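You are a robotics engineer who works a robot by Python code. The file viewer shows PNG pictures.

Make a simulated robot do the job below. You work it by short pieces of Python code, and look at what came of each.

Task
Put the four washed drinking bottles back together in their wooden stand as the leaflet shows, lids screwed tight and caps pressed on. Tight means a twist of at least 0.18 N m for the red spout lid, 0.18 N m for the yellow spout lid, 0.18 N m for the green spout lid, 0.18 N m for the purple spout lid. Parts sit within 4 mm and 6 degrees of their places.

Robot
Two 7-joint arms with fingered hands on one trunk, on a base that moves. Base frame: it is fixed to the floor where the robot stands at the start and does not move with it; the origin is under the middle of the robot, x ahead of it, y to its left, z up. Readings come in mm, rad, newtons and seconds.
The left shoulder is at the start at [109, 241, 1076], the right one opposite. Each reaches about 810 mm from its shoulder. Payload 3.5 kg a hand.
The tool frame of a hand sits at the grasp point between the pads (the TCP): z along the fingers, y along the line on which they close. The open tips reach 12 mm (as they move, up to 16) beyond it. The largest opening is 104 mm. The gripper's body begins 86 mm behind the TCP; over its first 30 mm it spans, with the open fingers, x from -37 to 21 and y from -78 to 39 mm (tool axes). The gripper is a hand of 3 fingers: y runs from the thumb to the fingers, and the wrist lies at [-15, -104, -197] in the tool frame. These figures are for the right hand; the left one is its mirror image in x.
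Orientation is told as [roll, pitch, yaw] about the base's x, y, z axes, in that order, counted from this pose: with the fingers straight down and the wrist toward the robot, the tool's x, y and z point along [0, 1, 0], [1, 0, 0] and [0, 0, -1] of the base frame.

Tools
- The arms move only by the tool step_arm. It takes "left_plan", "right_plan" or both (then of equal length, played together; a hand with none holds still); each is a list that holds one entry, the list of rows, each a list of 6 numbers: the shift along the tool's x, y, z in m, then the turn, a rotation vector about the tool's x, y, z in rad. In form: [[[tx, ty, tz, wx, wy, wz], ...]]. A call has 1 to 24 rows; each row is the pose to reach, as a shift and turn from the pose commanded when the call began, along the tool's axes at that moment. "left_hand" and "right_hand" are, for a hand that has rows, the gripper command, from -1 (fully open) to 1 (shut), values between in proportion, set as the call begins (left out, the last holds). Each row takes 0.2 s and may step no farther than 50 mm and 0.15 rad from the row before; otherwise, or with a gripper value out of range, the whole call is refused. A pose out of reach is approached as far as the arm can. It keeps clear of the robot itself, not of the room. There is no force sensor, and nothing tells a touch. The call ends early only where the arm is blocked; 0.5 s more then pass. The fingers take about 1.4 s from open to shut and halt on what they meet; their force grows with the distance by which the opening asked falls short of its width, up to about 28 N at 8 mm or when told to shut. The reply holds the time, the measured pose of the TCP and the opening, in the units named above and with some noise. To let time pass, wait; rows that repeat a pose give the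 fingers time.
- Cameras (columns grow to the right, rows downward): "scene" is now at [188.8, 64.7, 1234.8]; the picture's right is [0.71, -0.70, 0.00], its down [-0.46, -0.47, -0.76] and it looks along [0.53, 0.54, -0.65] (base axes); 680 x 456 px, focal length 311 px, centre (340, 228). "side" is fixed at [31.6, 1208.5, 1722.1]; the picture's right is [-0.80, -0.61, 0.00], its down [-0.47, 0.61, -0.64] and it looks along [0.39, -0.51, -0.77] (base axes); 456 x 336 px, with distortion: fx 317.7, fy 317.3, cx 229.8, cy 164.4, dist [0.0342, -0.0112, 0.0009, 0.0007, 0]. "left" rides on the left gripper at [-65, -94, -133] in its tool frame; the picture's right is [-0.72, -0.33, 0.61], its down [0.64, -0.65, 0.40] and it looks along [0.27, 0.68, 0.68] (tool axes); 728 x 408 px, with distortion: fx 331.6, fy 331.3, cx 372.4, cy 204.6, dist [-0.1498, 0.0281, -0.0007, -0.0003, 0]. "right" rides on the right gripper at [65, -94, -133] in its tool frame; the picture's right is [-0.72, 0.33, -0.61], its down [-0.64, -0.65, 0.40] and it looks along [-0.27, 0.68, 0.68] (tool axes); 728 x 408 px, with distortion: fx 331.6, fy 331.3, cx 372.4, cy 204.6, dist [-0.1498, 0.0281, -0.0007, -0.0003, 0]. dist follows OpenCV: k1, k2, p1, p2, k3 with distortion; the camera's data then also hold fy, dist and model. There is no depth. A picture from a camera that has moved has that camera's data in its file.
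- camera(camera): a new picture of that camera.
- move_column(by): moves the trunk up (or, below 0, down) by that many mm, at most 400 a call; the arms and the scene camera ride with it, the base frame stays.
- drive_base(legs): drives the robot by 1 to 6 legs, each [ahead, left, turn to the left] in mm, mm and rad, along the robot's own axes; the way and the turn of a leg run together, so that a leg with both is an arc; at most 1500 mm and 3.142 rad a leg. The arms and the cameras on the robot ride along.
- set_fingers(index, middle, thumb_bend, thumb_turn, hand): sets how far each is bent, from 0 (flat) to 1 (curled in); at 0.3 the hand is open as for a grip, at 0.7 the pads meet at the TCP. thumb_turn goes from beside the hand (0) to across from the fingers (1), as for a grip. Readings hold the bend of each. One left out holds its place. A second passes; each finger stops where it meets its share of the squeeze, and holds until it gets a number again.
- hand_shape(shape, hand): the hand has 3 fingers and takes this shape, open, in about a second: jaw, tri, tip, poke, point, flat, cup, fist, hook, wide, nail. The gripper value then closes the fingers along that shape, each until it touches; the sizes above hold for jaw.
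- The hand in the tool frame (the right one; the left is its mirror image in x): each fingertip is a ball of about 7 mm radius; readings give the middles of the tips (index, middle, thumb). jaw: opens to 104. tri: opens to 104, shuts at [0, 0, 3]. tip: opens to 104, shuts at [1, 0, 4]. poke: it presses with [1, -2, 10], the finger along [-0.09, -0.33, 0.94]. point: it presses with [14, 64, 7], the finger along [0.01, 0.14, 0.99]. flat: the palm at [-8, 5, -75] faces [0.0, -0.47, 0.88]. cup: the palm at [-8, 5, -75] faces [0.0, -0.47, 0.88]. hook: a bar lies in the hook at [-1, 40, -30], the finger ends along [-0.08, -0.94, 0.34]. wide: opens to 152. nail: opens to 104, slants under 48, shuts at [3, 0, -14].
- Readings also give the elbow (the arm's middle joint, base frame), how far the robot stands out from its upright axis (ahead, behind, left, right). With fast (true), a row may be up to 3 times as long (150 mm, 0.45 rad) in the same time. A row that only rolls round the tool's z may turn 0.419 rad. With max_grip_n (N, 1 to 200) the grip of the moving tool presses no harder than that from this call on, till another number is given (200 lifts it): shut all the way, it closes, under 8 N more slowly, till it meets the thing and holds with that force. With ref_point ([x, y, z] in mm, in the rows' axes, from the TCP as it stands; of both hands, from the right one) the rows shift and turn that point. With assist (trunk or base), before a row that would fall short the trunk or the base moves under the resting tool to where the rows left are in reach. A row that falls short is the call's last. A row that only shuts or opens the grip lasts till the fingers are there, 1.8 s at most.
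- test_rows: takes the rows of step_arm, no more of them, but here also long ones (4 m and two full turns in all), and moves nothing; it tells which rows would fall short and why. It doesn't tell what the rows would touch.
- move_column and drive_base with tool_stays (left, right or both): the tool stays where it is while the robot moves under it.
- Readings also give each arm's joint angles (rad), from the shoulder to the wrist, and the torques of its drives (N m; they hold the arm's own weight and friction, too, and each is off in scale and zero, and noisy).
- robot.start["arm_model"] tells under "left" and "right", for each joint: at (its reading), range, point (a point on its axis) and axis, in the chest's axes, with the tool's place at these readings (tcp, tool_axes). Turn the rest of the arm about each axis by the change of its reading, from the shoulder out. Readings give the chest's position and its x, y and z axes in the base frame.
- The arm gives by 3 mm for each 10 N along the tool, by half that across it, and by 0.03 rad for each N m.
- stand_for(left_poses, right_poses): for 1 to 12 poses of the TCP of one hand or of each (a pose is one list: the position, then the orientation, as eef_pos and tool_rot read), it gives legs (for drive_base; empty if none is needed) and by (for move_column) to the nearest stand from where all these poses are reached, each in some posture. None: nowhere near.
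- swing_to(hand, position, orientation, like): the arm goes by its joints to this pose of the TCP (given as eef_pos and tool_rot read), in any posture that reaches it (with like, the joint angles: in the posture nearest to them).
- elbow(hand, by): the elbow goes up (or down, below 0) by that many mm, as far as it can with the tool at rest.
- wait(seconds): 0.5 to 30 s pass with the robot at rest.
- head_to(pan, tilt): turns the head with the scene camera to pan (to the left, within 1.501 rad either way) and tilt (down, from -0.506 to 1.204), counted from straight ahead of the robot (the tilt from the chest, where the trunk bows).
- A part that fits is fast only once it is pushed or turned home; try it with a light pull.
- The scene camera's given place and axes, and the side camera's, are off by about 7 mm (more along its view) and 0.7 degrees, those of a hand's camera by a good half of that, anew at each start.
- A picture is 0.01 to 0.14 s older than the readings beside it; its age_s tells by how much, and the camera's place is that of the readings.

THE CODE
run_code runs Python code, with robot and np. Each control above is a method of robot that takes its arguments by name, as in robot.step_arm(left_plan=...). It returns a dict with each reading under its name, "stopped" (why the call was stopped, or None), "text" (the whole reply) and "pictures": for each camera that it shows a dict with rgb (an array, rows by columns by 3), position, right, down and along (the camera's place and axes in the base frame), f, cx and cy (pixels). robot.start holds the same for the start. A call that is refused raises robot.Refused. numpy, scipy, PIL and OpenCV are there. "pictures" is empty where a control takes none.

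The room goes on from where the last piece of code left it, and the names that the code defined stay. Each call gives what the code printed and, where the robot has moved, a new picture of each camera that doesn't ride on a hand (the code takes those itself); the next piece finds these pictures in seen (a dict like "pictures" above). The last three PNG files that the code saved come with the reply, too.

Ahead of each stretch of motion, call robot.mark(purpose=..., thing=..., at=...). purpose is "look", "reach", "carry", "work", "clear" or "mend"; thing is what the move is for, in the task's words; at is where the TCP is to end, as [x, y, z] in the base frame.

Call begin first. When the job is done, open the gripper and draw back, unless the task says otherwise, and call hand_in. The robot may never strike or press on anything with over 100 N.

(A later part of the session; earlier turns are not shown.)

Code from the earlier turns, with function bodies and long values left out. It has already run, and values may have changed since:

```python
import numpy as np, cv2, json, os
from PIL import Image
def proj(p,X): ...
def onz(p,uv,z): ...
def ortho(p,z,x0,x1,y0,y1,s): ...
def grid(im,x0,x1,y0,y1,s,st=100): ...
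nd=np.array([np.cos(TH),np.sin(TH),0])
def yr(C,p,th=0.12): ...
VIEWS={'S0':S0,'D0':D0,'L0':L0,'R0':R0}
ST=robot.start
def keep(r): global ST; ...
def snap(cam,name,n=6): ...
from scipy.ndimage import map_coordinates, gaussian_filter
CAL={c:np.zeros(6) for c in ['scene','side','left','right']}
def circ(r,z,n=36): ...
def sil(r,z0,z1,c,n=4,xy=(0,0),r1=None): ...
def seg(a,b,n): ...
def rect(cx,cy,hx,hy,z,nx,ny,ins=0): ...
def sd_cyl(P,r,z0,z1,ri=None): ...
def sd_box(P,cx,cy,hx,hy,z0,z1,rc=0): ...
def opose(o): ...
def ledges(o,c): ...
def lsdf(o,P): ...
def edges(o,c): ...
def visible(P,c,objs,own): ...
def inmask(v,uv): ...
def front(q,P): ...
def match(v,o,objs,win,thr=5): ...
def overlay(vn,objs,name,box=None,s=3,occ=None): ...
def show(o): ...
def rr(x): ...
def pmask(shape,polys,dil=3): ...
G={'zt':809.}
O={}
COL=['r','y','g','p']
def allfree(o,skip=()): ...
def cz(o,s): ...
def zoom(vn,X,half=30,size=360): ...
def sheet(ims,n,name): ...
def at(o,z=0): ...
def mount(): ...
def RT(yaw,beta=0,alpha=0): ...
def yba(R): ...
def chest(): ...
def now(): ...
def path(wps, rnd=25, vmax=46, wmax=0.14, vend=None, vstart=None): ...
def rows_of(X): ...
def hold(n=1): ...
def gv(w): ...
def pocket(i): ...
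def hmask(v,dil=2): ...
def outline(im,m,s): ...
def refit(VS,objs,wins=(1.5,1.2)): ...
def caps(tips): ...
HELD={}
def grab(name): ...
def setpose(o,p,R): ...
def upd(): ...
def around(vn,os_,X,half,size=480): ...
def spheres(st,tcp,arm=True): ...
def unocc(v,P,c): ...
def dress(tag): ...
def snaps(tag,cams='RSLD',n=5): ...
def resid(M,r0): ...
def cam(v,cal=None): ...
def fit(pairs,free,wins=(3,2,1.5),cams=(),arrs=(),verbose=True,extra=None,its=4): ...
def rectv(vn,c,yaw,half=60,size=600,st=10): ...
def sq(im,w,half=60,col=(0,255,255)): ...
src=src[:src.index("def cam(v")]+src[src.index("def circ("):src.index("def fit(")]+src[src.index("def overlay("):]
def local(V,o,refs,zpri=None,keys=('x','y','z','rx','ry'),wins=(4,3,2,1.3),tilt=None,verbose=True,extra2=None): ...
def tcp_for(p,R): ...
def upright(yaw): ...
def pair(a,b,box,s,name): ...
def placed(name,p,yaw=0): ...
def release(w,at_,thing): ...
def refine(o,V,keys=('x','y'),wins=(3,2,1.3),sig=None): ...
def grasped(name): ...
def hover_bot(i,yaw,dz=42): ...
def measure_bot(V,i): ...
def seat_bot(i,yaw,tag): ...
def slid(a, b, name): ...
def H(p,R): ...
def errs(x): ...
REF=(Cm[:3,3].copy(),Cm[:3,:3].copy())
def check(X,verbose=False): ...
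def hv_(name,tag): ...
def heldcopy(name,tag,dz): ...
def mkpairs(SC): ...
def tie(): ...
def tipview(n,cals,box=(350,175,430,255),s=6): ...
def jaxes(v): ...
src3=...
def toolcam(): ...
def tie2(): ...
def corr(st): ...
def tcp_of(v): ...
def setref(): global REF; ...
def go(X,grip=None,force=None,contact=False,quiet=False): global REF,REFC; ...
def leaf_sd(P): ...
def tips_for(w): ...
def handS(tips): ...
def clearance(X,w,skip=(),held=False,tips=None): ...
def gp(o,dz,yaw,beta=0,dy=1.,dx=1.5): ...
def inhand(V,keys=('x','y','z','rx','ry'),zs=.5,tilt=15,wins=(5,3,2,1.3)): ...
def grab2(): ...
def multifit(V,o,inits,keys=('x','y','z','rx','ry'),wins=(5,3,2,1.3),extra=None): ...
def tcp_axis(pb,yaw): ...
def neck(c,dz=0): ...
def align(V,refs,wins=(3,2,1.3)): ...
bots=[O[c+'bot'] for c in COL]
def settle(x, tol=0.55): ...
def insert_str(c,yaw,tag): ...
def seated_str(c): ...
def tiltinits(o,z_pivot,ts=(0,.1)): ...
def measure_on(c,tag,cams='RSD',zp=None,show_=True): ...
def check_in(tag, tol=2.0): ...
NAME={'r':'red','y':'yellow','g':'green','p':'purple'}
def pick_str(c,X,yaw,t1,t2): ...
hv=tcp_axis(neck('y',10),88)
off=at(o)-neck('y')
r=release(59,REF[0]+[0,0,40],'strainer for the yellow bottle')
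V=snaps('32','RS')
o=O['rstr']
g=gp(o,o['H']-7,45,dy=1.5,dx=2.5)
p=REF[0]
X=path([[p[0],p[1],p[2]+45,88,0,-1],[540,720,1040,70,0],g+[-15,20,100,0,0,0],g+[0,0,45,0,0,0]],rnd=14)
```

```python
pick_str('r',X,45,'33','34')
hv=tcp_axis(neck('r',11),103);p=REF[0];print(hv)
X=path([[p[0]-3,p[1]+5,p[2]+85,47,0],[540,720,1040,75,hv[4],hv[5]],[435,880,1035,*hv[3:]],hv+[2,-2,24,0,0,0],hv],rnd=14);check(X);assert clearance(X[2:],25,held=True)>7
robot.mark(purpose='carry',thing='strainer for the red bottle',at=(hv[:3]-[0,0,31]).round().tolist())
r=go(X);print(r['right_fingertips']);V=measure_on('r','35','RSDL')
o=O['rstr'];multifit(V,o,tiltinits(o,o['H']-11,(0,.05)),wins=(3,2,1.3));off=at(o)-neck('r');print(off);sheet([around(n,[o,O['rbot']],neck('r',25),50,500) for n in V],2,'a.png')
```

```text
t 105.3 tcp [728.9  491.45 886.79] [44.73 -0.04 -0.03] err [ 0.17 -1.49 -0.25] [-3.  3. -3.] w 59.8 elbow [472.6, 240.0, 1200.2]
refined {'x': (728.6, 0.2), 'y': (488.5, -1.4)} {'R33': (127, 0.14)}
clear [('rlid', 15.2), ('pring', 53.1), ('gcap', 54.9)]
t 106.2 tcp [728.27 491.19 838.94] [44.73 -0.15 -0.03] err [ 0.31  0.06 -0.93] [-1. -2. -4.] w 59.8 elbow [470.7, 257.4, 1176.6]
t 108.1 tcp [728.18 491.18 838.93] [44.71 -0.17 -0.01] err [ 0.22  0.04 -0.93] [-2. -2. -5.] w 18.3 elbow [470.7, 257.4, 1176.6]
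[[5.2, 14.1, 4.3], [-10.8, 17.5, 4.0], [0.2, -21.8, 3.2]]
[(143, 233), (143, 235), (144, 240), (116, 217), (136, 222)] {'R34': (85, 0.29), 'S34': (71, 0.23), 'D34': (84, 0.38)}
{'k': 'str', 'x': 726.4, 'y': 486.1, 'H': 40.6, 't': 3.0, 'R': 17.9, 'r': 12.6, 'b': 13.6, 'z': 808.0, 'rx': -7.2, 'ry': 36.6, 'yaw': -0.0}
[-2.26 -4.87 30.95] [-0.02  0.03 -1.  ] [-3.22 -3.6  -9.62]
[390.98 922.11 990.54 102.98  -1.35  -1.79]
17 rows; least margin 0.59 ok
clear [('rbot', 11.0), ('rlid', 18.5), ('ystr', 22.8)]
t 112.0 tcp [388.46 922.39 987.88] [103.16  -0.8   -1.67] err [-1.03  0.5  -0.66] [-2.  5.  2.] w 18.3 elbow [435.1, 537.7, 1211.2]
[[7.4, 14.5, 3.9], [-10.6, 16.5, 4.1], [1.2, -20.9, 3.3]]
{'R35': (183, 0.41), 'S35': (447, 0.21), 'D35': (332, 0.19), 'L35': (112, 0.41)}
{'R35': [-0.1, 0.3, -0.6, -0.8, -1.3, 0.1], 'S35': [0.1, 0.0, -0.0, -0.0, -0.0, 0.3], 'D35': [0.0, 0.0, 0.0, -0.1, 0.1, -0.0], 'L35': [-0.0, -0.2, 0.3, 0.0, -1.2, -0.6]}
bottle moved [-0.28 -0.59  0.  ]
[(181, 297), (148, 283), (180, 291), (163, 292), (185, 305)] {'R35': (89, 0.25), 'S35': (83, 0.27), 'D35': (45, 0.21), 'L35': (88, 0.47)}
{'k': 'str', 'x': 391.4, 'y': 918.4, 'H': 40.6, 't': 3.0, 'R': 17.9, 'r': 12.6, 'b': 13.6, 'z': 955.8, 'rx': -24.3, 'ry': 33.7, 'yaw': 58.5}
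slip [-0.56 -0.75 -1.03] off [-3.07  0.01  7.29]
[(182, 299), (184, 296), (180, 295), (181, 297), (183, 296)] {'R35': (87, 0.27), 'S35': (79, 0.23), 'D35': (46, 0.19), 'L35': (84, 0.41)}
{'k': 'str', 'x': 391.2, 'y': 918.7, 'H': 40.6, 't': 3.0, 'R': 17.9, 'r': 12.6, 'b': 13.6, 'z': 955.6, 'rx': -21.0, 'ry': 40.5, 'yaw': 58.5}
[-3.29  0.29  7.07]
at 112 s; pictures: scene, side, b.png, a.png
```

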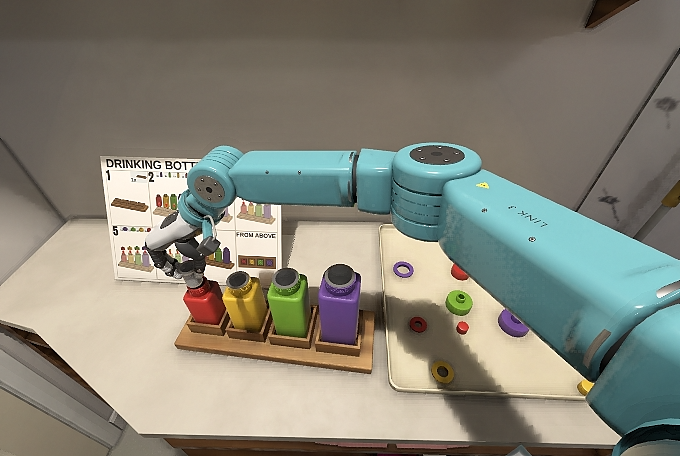

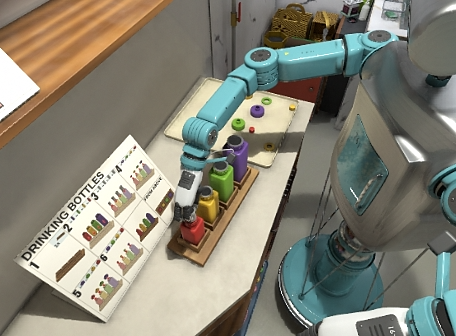

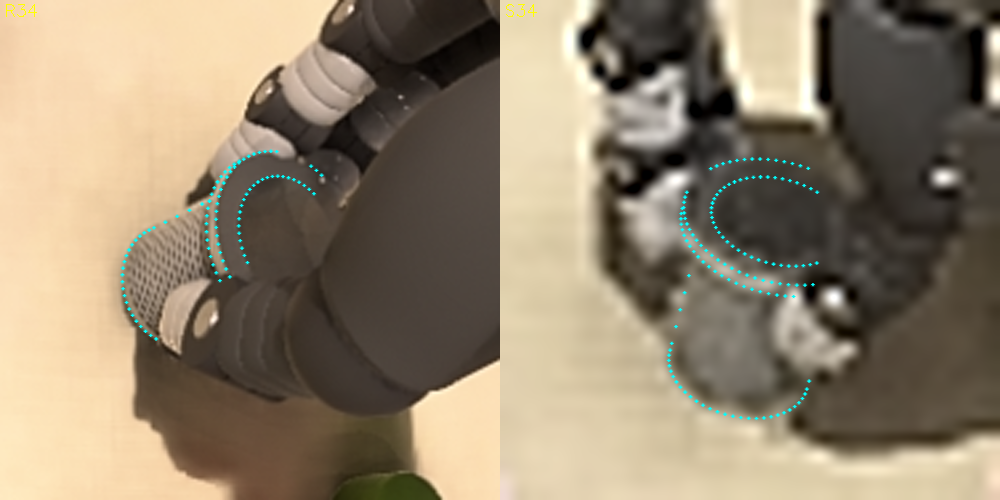

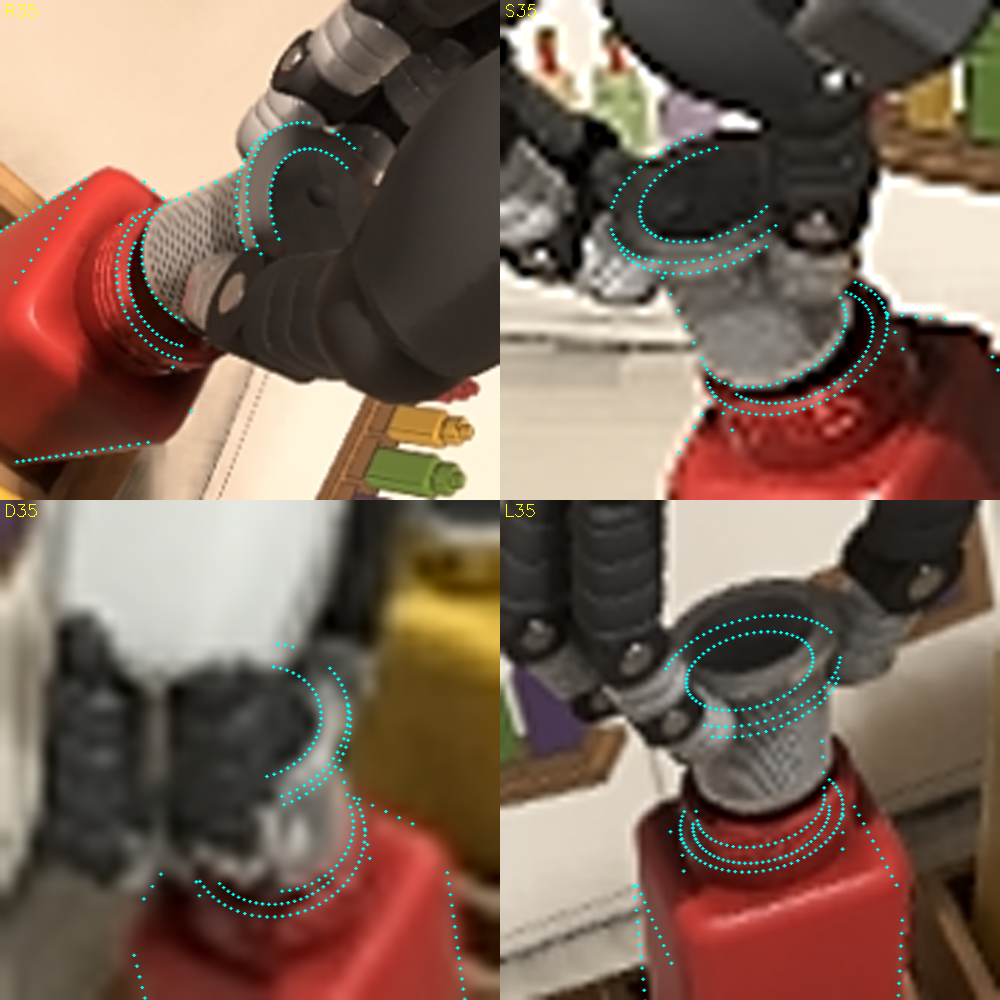

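```python
CAL['left'][:]=[1.16,.6,7.46,3.41,-.78,1.42];v=VIEWS['L35'];occ=list(O.values());best=[]
for a in(-12,-6,0,6,12):
    for b in(-12,-6,0,6,12):
        v['own'][:]=[0,0,0,a,b,0];M,r0,sd=fit([('L35',x,occ) for x in bots[:2]+[O['stand']]],[],wins=(2.5,1.3),arrs=[(v['own'],np.array([.1,.1,.1,.01,.01,.03]))],verbose=False,its=2);rr_=np.concatenate(r0);best.append((np.sum(np.exp(-(rr_/.4)**2)),v['own'].copy()))
best.sort(key=lambda b:-b[0]);print(best[:3]);CAL['left']+=best[0][1];v['own'][:]=0
b=O['rbot'];b.update(x=395.,y=919.2)
arrs=align(V,bots+[O['stand']],wins=(2,1.3))
M,r0,sd=fit([(n,x,occ) for n in V for x in bots+[O['stand']]],[(b,k) for k in('x','y','yaw','H','h')],wins=(1.5,1.2),arrs=arrs,verbose=False,its=3);print(show(b));resid(M,r0)
multifit(V,o,tiltinits(o,o['H']-11,(0,.04)),wins=(3,2,1.3));off=at(o)-neck('r');print(off);sheet([around(n,[o,O['rbot']],neck('r',15),45,600) for n in V],2,'a.png')
```

```text
[(np.float64(116.07307190187834), array([ 0.58,  0.2 ,  1.49, -3.25, -0.86, -0.86])), (np.float64(111.10996268066407), array([ 0.03,  0.09,  1.12, -4.18, -0.59, -1.38])), (np.float64(82.6346965526105), array([-0.98,  1.02,  0.15, -8.78,  1.29, -0.26]))]
{'R35': (141, 0.27), 'S35': (451, 0.2), 'D35': (331, 0.19), 'L35': (185, 0.25)}
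{'R35': [-0.2, 0.0, -0.1, 0.1, -0.5, 0.2], 'S35': [0.1, -0.0, -0.0, -0.0, 0.0, 0.3], 'D35': [0.0, 0.0, 0.0, -0.1, 0.1, 0.0], 'L35': [-0.2, 0.1, 0.2, -0.7, 0.3, -0.9]}
{'k': 'bot', 'x': 394.1, 'y': 918.4, 'yaw': 11.0, 'w': 52.0, 'rc': 9.3, 'H': 125.2, 'h': 104.4, 'R': 17.5, 'r': 14.7, 'z': 825.4, 'rx': 0.0, 'ry': 0.0, 'rb': 2.0, 'rt': 5.0}
{'R35': (133, 0.2), 'S35': (445, 0.19), 'D35': (326, 0.19), 'L35': (178, 0.19)}
[(189, 313), (194, 309), (197, 306), (186, 291), (166, 313)] {'R35': (68, 0.24), 'S35': (72, 0.2), 'D35': (53, 0.25), 'L35': (113, 0.38)}
{'k': 'str', 'x': 391.0, 'y': 918.2, 'H': 40.6, 't': 3.0, 'R': 17.9, 'r': 12.6, 'b': 13.6, 'z': 954.8, 'rx': -66.2, 'ry': 44.3, 'yaw': 58.4}
[-3.1  -0.2   4.15]
at 112 s; pictures: a.png
```

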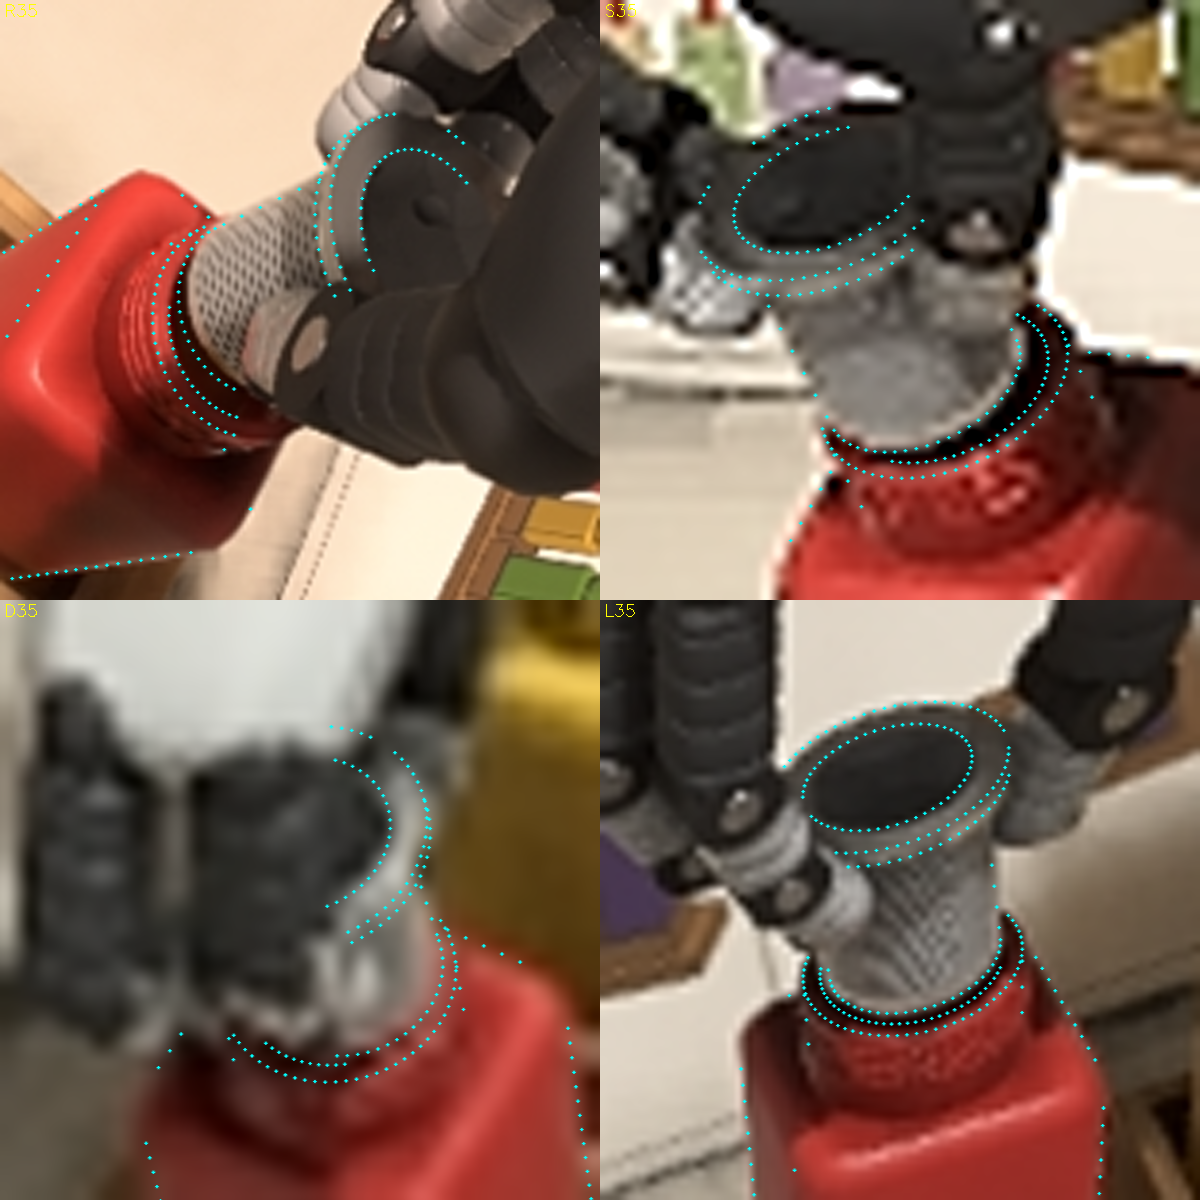

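```python
src=src.replace("        if o.get('silonly'): k=issil","        if o['k']=='bot': k&=issil|((idx>=72)&(idx<144));k|=(idx>=72)&(idx<144)\n        if o['k']=='lid': k&=issil|(idx<72)|((idx>=152)&(idx<192));k|=(idx>=152)&(idx<192)\n        if o.get('silonly'): k=issil")
exec(src);exec(src3)
b.update(x=395.,y=919.2,H=123.1)
arrs=align(V,bots+[O['stand']],wins=(2,1.3))
M,r0,sd=fit([(n,x,occ) for n in V for x in bots+[O['stand']]],[(b,k) for k in('x','y','yaw','H','h','r')],wins=(2,1.5,1.2),arrs=arrs,verbose=False,its=3);print(show(b));resid(M,r0)
multifit(V,o,tiltinits(o,o['H']-11,(0,.04)),wins=(3,2,1.3));off=at(o)-neck('r');print(off);sheet([around(n,[o,O['rbot']],neck('r',15),45,600) for n in V],2,'a.png')
```

```text
{'R35': (121, 0.35), 'S35': (457, 0.19), 'D35': (339, 0.21), 'L35': (205, 0.27)}
{'R35': [-0.2, 0.1, -0.1, -0.1, -0.6, 0.3], 'S35': [0.1, -0.0, -0.0, -0.0, -0.0, 0.3], 'D35': [0.0, 0.0, 0.0, -0.1, 0.1, 0.0], 'L35': [-0.5, -0.1, 0.0, -0.7, 0.3, -0.8]}
{'k': 'bot', 'x': 394.4, 'y': 918.4, 'yaw': 10.6, 'w': 52.0, 'rc': 9.3, 'H': 123.3, 'h': 104.0, 'R': 17.5, 'r': 14.6, 'z': 825.4, 'rx': 0.0, 'ry': 0.0, 'rb': 2.0, 'rt': 5.0}
{'R35': (153, 0.18), 'S35': (451, 0.19), 'D35': (331, 0.2), 'L35': (208, 0.2)}
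[(229, 320), (229, 319), (229, 319), (227, 318), (226, 318)] {'R35': (85, 0.2), 'S35': (74, 0.17), 'D35': (48, 0.27), 'L35': (113, 0.21)}
{'k': 'str', 'x': 391.4, 'y': 918.9, 'H': 40.6, 't': 3.0, 'R': 17.9, 'r': 12.6, 'b': 13.6, 'z': 954.5, 'rx': -34.8, 'ry': 40.2, 'yaw': 58.4}
[-3.02  0.54  5.78]
at 112 s; pictures: a.png
```

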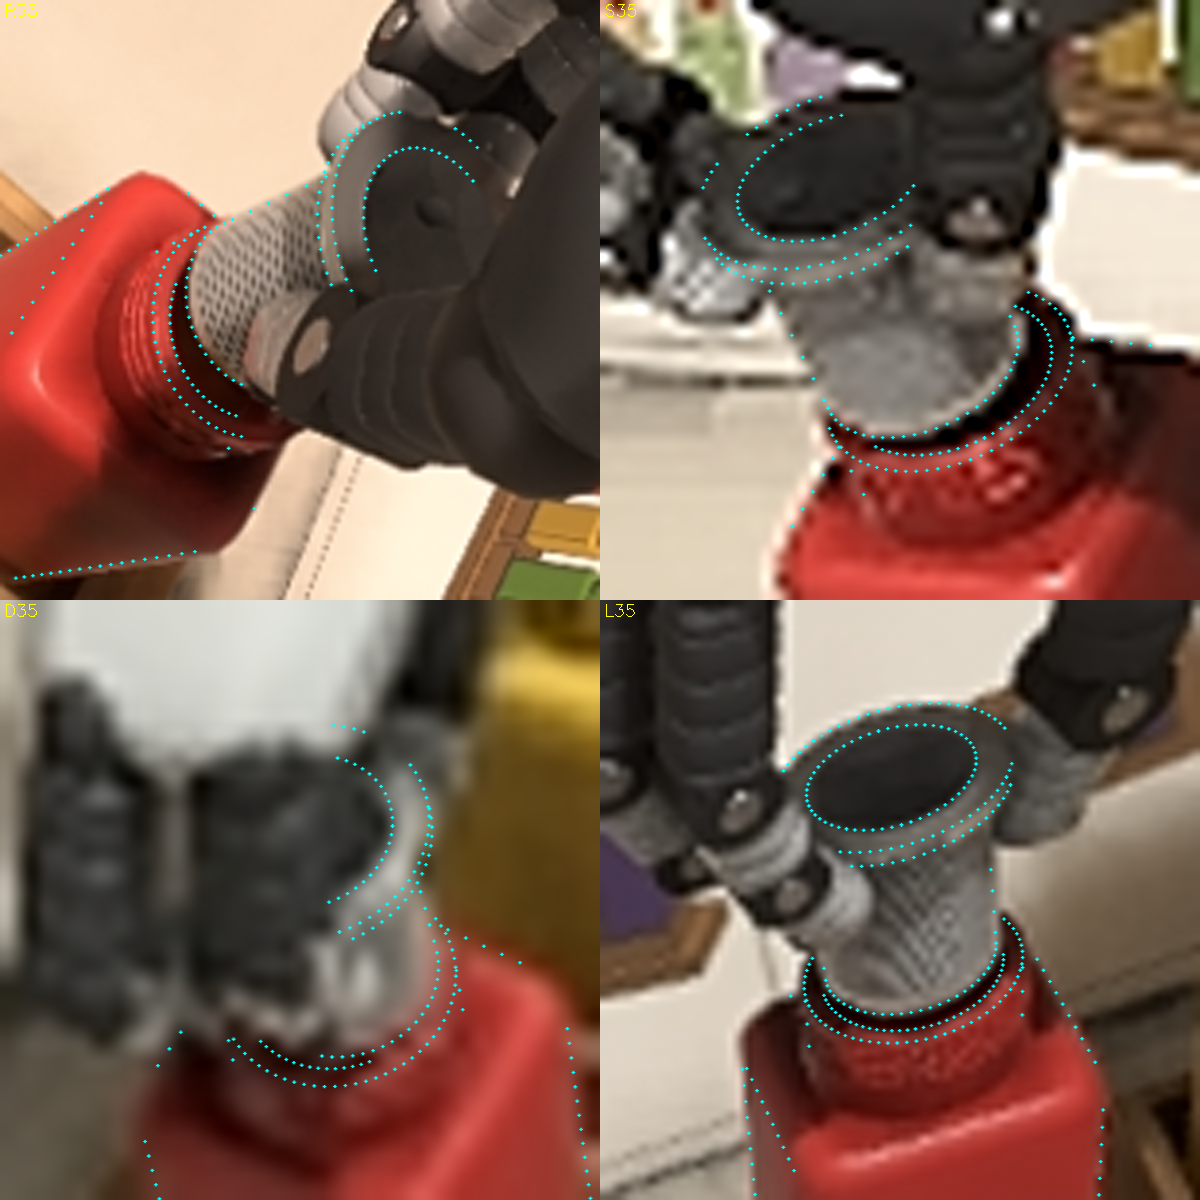

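```python
def insert_str(c,yaw,tag):
    o=O[c+'str'];grab2();x0=tcp_axis(neck(c,2.5),yaw)
    r=go([x0+[0,0,1.5,0,0,0],x0],contact=False);d=settle(x0);print('corr',d[:2])
    tips=np.array(ST['right_fingertips']);low=(tips@RT(*x0[3:]).T)[:,2].min()+x0[2];dz=low-(neck(c)[2]+9.);print('down',dz,'flange gap left',o['H']-3+2.5-dz)
    zs=[.8,3.5,8,14,dz-3,dz];X=np.array([x0+(d if z<10 else d*.5)-[0,0,z,0,0,0] for z in zs])
    r=go(X,contact=True);upd();print(r['right_fingertips']);V=snaps(tag,'RSL');sheet([around(n,[o,O[c+'bot']],neck(c,10),50,500) for n in V],3,'a.png')
insert_str('r',103,'36');check_in('36')
r=release(56,REF[0]+[0,0,40],'strainer for the red bottle');seated_str('r')
V=snaps('37','RSL');sheet([around(n,[O['rstr'],O['rbot']],neck('r',0),50,500) for n in V],3,'b.png')
```

```text
t 112.7 tcp [389.86 920.74 984.88] [103.02  -3.37  -3.19] err [-0.29  0.08  0.32] [1. 2. 2.] w 18.3 elbow [441.3, 529.2, 1206.8]
corr [0. 0.]
down 22.361714271629012 flange gap left 17.743167720728835
t 114.3 tcp [390.67 921.2  962.83] [102.98  -3.33  -3.14] err [0.41 0.53 0.64] [0. 3. 1.] w 18.2 elbow [437.9, 533.6, 1195.0]
[[6.6, 13.2, 3.7], [-10.6, 16.5, 4.1], [1.2, -20.9, 3.3]]
in-grip shift [0.17 1.43 0.  ] 0.17 58
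t 115.9 tcp [390.71 921.2  962.85] [102.97  -3.34  -3.13] err [0.45 0.53 0.65] [0. 3. 1.] w 54.5 elbow [437.7, 533.0, 1195.8]
at 116 s; pictures: scene, side, a.png, b.png
```

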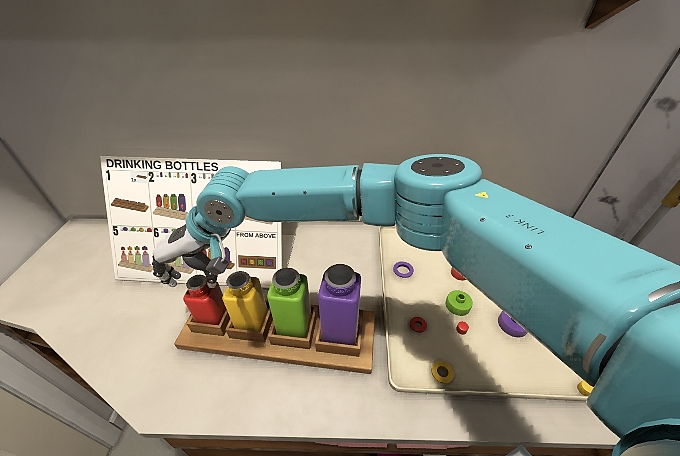

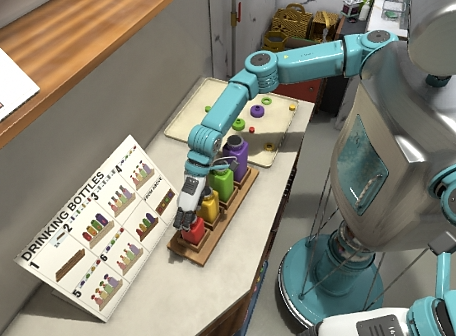

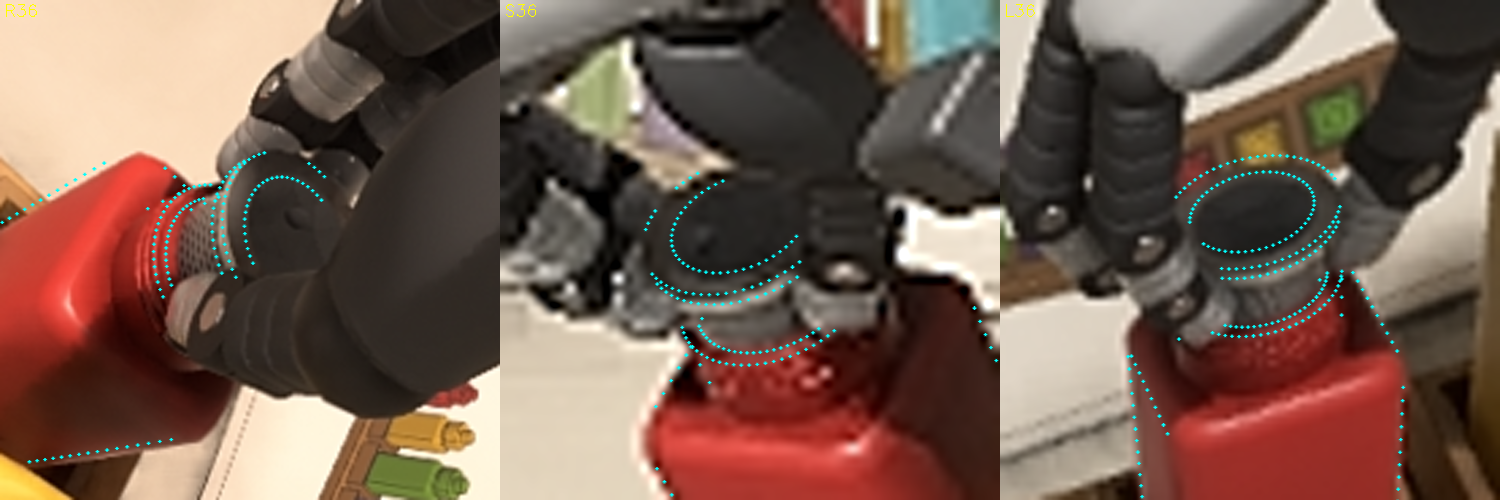

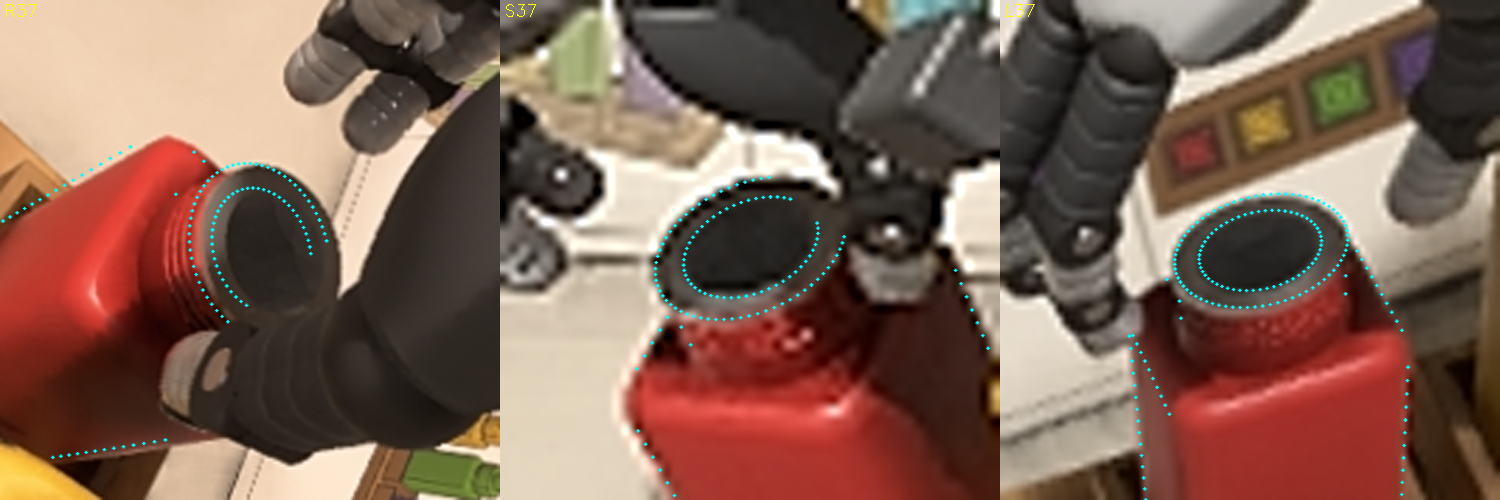

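```python
def standchk(ns):
    for n in ns:
        ow=VIEWS[n].pop('own',None);st=dict(O['stand']);fit([(n,st,[st]+bots)],[(st,k) for k in['x','y','yaw']],wins=(2,1.3),verbose=False);print(n,[round(float(st[k]),2) for k in['x','y','yaw']],end='; ')
        if ow is not None: VIEWS[n]['own']=ow
    print()
standchk(['S17','S20','S30','S35','S37'])
for V_ in(['R35','S35','L35'],['R36','S36','L36'],['R37','S37','L37']):
    for n in V_:
        x=dict(O['rbot']);ow=VIEWS[n].pop('own',None);fit([(n,x,[x]+[y for y in O.values() if y is not O['rbot'] and (y is not O['rstr'] or n.endswith('37'))])],[(x,'x'),(x,'y')],wins=(5,3,1.5),verbose=False);print(n,at(x)[:2],end='; ')
        if ow is not None: VIEWS[n]['own']=ow
    print()
pair('L35','L37',(610,10,700,130),7,'a.png')
```

```text
S17 [418.74, 779.83, 9.72]; S20 [418.81, 779.86, 9.71]; S30 [418.87, 779.84, 9.72]; S35 [418.81, 779.86, 9.73]; S37 [418.8, 779.85, 9.74]; 
R35 [394.52 919.6 ]; S35 [394.64 918.95]; L35 [398.47 918.15]; 
R36 [396.26 920.14]; S36 [394.27 918.93]; L36 [393.91 918.54]; 
R37 [395.78 917.06]; S37 [394.   918.06]; L37 [393.39 918.44];
at 116 s; pictures: a.png
```

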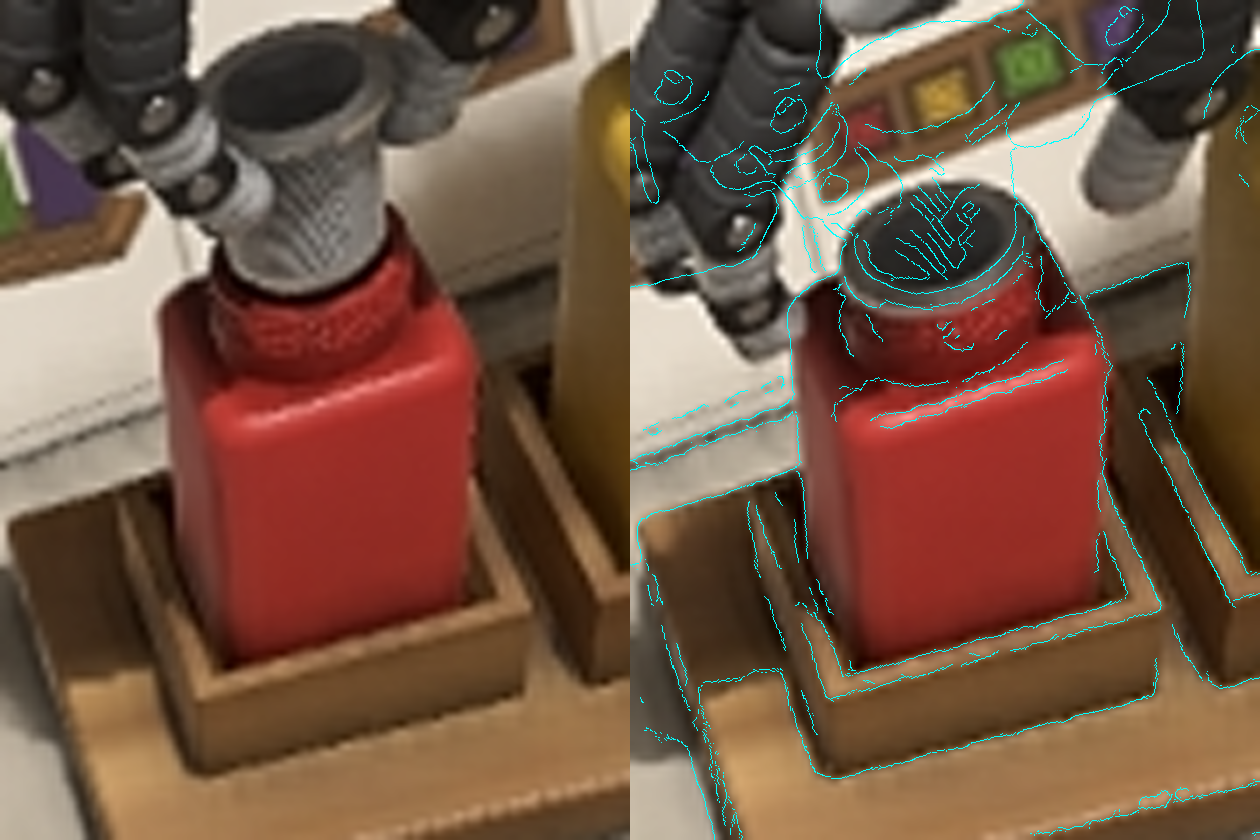

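```python
i0=src.index("def match(");i1=src.index("    if '_f' not in v:");i2=src.index("def overlay(")
src=src[:i0]+src[i0:i1].replace("def match(v,o,objs,win,thr=5):","def samples(v,o,objs):")+"    return idx,uv,t,n\ndef match(v,o,objs,win,thr=5):\n    z_=samples(v,o,objs)\n    if z_ is None: return None\n    idx,uv,t,n=z_\n"+src[i1:]
exec(src);exec(src3)
def coarse(vn,os_,occ=None,rad=7):
    v=VIEWS[vn];occ=occ or list(O.values());S=[(samples(v,o,occ),o) for o in os_];S=[(s,o) for s,o in S if s is not None]
    if not S: return np.zeros(2)
    if '_f' not in v: v['_f']=gaussian_filter(v['rgb'].astype(float),(.5,.5,0))
    uv=np.vstack([s[1] for s,o in S]);n=np.vstack([s[3] for s,o in S]);g=np.arange(-rad,rad+.1,.5);D=np.stack(np.meshgrid(g,g),-1).reshape(-1,2);X=uv[None]+D[:,None]
    f=lambda Y:np.stack([map_coordinates(v['_f'][...,c],[Y[...,1],Y[...,0]],order=1,mode='nearest') for c in range(3)],-1)
    gm=np.linalg.norm(f(X+.6*n)-f(X-.6*n),axis=-1);sc=np.sqrt(np.minimum(gm,70)).mean(1)*(1-.06*(np.linalg.norm(D,axis=1)/rad)**2);return D[sc.argmax()]
def align(V,refs,wins=(2,1.3),dist=230.):
    arrs=[];occ=list(O.values())
    for n in V:
        v=VIEWS[n];v['own']=np.zeros(6)
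        if n[0]=='R':
            d=coarse(n,refs,occ);v['own'][:2]=-d*dist/331*.6;v['own'][3:5]=np.array([d[1],-d[0]])/331*1000*.4
        arrs.append((v['own'],np.array([.5,.5,.5,.1,.1,.1]) if n[0] in'RL' else np.array([3,3,3,.5,.5,.5])))
    M,r0,sd=fit([(n,x,occ) for n in V for x in refs],[],wins=wins,arrs=arrs,verbose=False,its=3);resid(M,r0);print({n:VIEWS[n]['own'].round(1).tolist() for n in V if n[0]=='R'})
    return arrs
strs=[O[c+'str'] for c in COL]
for x in strs: x['b']=x['R']-4.2
V=['R37','S37','L37'];arrs=align(V,bots+[O['stand'],O['rstr']])
sheet([around(n,[O['rstr'],O['rbot'],O['ybot']],neck('r',-20),80,600) for n in V],3,'b.png')
for n in['R35','R36']:
    k=dict(O['rstr']);O['rstr']['z']+=500;align([n],bots+[O['stand']]);O['rstr'].update(k)
```

```text
{'R37': (197, 0.21), 'S37': (460, 0.18), 'L37': (275, 0.19)}
{'R37': [-2.2, -0.2, -0.4, 1.6, -1.5, -0.8]}
{'R35': (180, 0.17)}
{'R35': [-0.3, 0.6, -1.0, -0.0, -1.7, -0.6]}
{'R36': (142, 0.22)}
{'R36': [-1.4, 0.1, -1.0, 2.4, -2.6, 0.8]}
at 116 s; pictures: b.png
```

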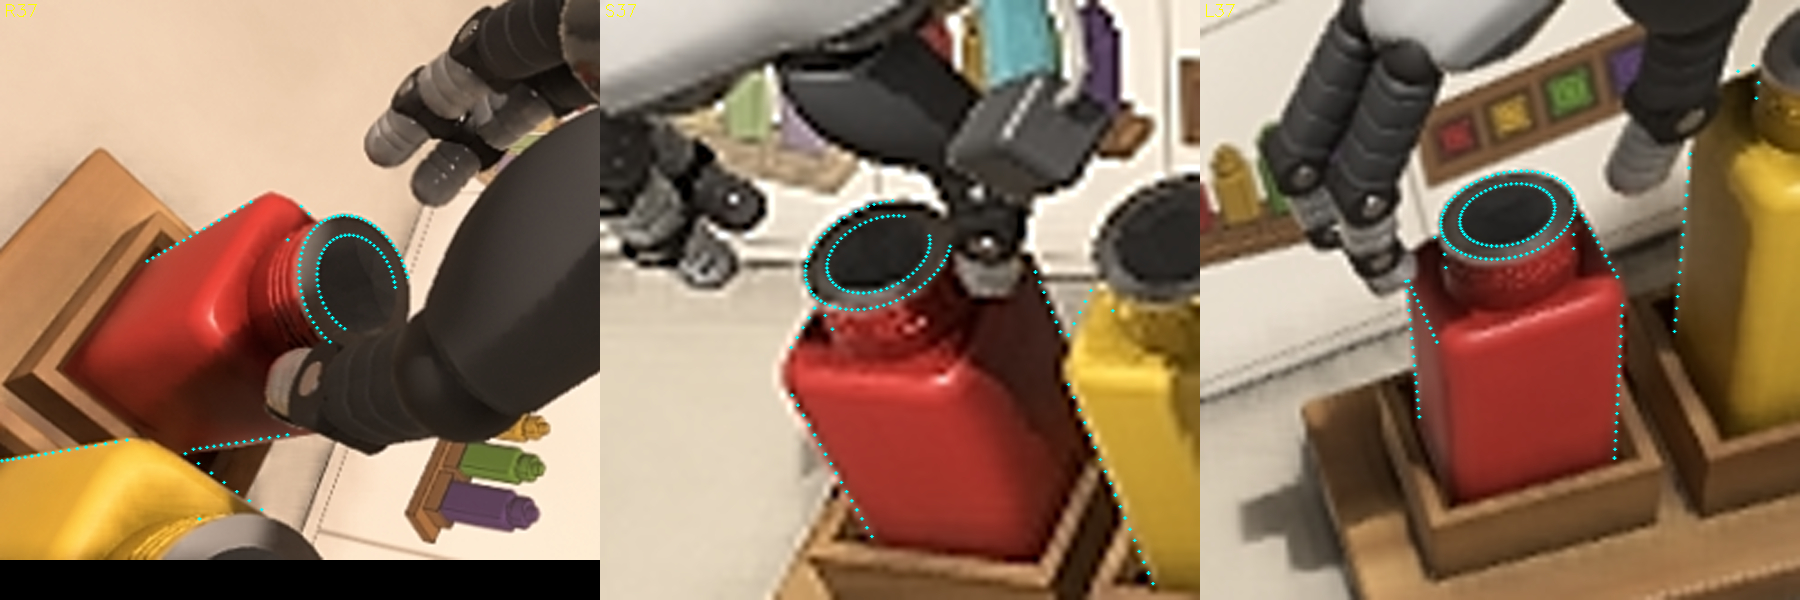

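```python
B=(340,960,110,690,2.)
Image.fromarray(grid(ortho(cam('S27'),818,*B),*B,st=50)).save('a.png')
Image.fromarray(grid(ortho(cam('L1'),818,*B),*B,st=50)).save('b.png')
```

```text
at 116 s; pictures: a.png, b.png
```

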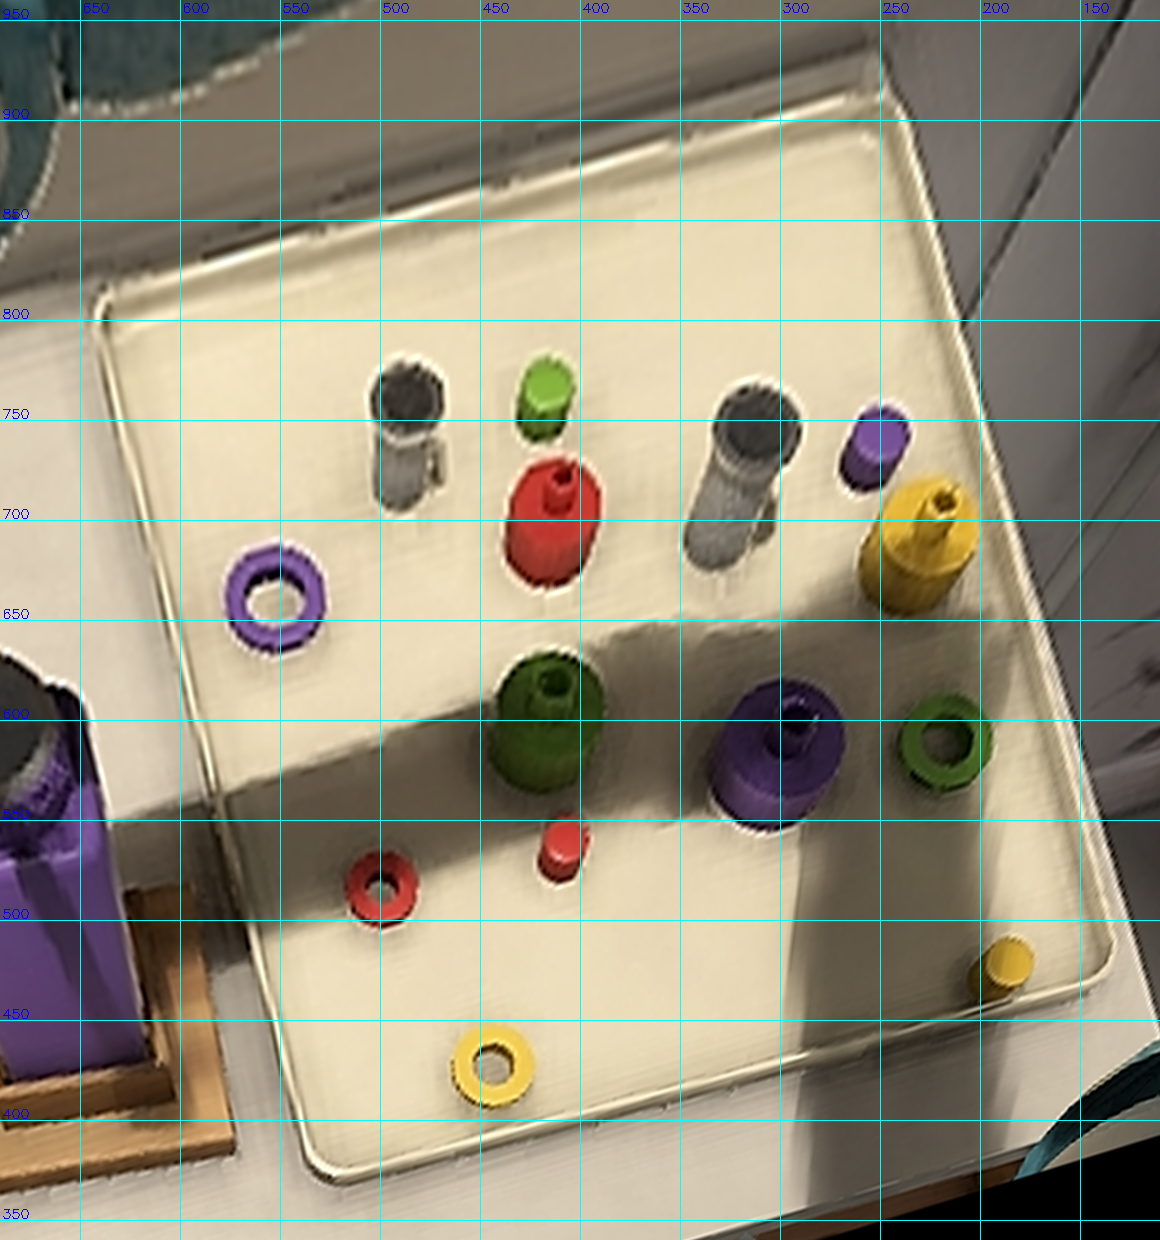

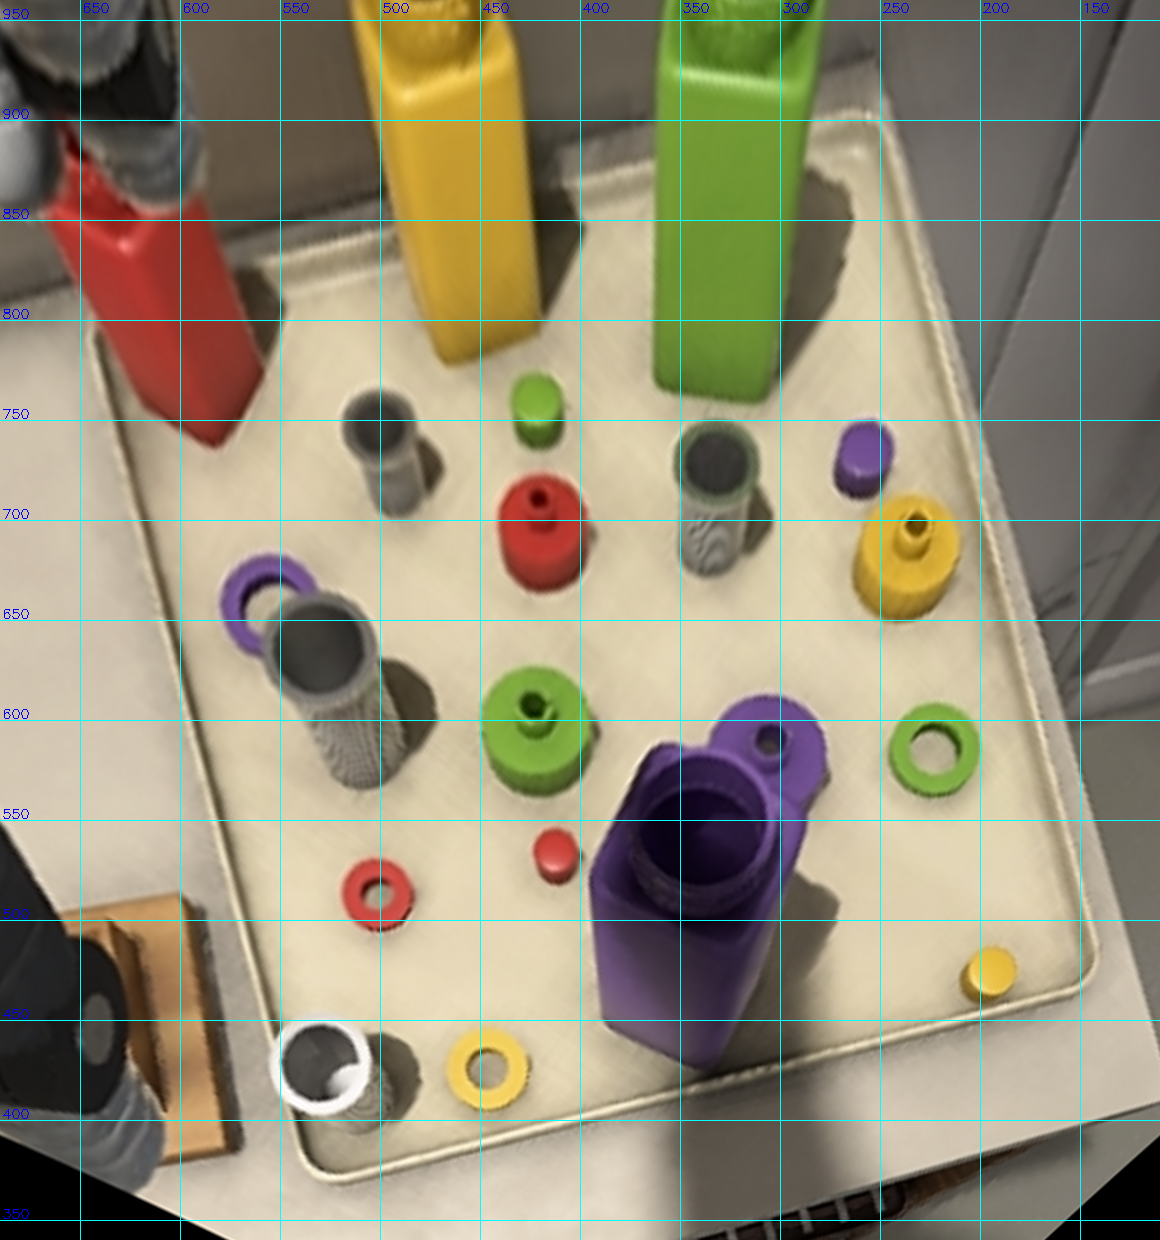

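```python
RIM=[((372,515),(466,150)),((385,539),(800,641)),((485,132),(900,238))]
def rim_sd(P):
    d=[]
    for a,b in RIM:
        a=np.array(a,float);b=np.array(b,float);L=np.linalg.norm(b-a);u=(b-a)/L;t=np.clip((P[:,:2]-a)@u,0,L);d.append(np.hypot(np.linalg.norm(P[:,:2]-a-t[:,None]*u,axis=1),np.maximum(P[:,2]-817,0))-2.5)
    return np.min(d,0)
import inspect
def clearance(X,w,skip=(),held=False,tips=None,start=True):
    X=np.vstack([hold(),X]) if start else np.array(X);t=np.linspace(0,len(X)-1,4*len(X));X=np.stack([np.interp(t,np.arange(len(X)),X[:,i]) for i in range(6)],1)
    S=handS(tips or tips_for(w));res={}
    if held:
        o=O[HELD['name']];Ht=o.get('H',o.get('h'));rad=o['R'] if o['k']!='str' else o['b'];an=np.linspace(0,6.28,12,endpoint=False)
        Q=np.vstack([np.c_[rad*np.cos(an),rad*np.sin(an),np.full(12,z)] for z in(0,Ht/2)])@HELD['R'].T+HELD['p'];S=np.vstack([S,np.c_[Q,np.zeros(len(Q))]]);skip=tuple(skip)+(HELD['name'],)
    P=np.vstack([x[:3]+S[:,:3]@RT(*x[3:]).T for x in X]);rr=np.tile(S[:,3],len(X))
    for n,o in O.items():
        if n in skip: continue
        p,R=opose(o);res[n]=(lsdf(o,(P-p)@R)-rr).min()
    res['leaflet']=(leaf_sd(P)-rr).min();res['wall']=(555+418-P@nd-rr).min();res['rim']=(rim_sd(P)-rr).min()
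    res=sorted(res.items(),key=lambda a:a[1])[:3];print('clear',[(n,round(float(d),1)) for n,d in res]);return res[0][1]
o=O['pring'];g=gp(o,11.5,45,dy=1.5,dx=2.5);g[5]=1.;p=REF[0];print(show(o),yr(chest(),g[:3],.3),RT(45,0,1)@np.array([0,-30,3.]),RT(45,0,1)@np.array([0,30,4.]))
X=path([[p[0],p[1],p[2]+48,102,-1,-1],[455,865,1030,90,0],[570,700,1000,65,0],g+[-8,12,80,0,0,0],g+[0,0,28,0,0,0]],rnd=14);check(X);clearance(X[1:],62,start=False);clearance([g+[0,0,28,0,0,0],g],64,start=False)
```

```text
{'k': 'ring', 'x': 665.5, 'y': 552.7, 'h': 7.7, 'R': 25.6, 'r': 15.2, 't': 3.0} [(-80, 110)] [-21.25 -21.25  -2.48] [21.16 21.16 -4.52]
15 rows; least margin 0.6 ok
clear [('pring', 19.1), ('rim', 25.0), ('gstr', 30.2)]
clear [('pring', 3.5), ('rim', 14.2), ('glid', 73.1)]
at 116 s; pictures: scene, side
```

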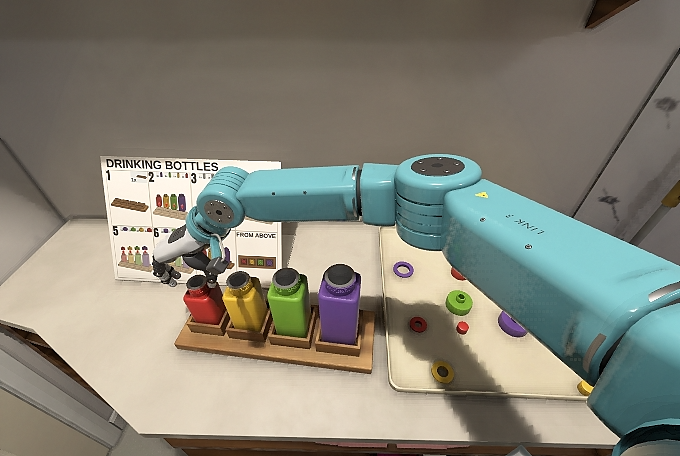

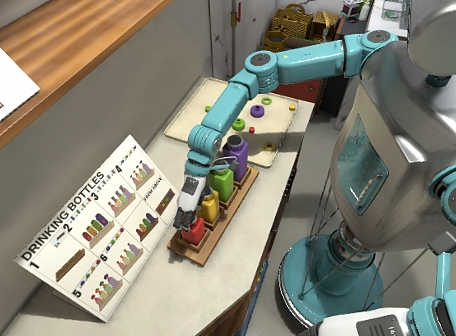

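```python
for i,c in enumerate(COL): O[c+'ring'].update(R=17.6+2.5*i,r=7.7+2.5*i,h=7.4)
g[5]=-1.
X=path([[p[0],p[1],p[2]+48,102,-1,-1],[455,865,1030,90,0],[570,700,1000,65,0],g+[-8,12,80,0,0,0],g+[0,0,28,0,0,0]],rnd=14);check(X)
robot.mark(purpose='reach',thing='purple ring',at=g[:3].round().tolist())
r=go(X,grip=gv(66));print(r['right_fingertips']);V=snaps('38','RSD')
def locate(vn,o,keys=('x','y')):
    # place of a part on the tray as the hand camera sees it now
    d=coarse(vn,[o]);q=cam(vn);X0=at(o,o.get('h',0));X1=onz(q,proj(q,X0)+d,X0[2]);o['x']+=X1[0]-X0[0];o['y']+=X1[1]-X0[1]
    x=dict(o);x['z']=G['zt'];occ=[x]+[y for y in O.values() if y is not o];fit([(vn,x,occ)],[(x,k) for k in('x','y','z')],wins=(2,1.3),verbose=False)
    refine(o,[vn],keys,wins=(2,1.3));print('   from',X0[:2],'free z',at(x))
locate('R38',o)
overlay('R38',list(O.values()),'a.png',(200,150,520,408),4);sheet([zoom('S38',at(o,15),60,600)],1,'b.png')
```

```text
15 rows; least margin 0.6 ok
t 119.4 tcp [665.48 555.53 846.48] [45.23  0.02 -1.13] err [-0.32 -0.13 -1.44] [0. 1. 4.] w 67.4 elbow [473.1, 262.1, 1185.5]
[[6.0, 38.6, 4.3], [-10.5, 40.1, 3.9], [0.5, -41.0, 3.0]]
refined {'x': (664.6, -0.3), 'y': (551.7, -0.1)} {'R38': (110, 0.27)}
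   from [665.48 552.65] free z [663.43 551.32 808.26]
at 119 s; pictures: scene, side, a.png, b.png
```

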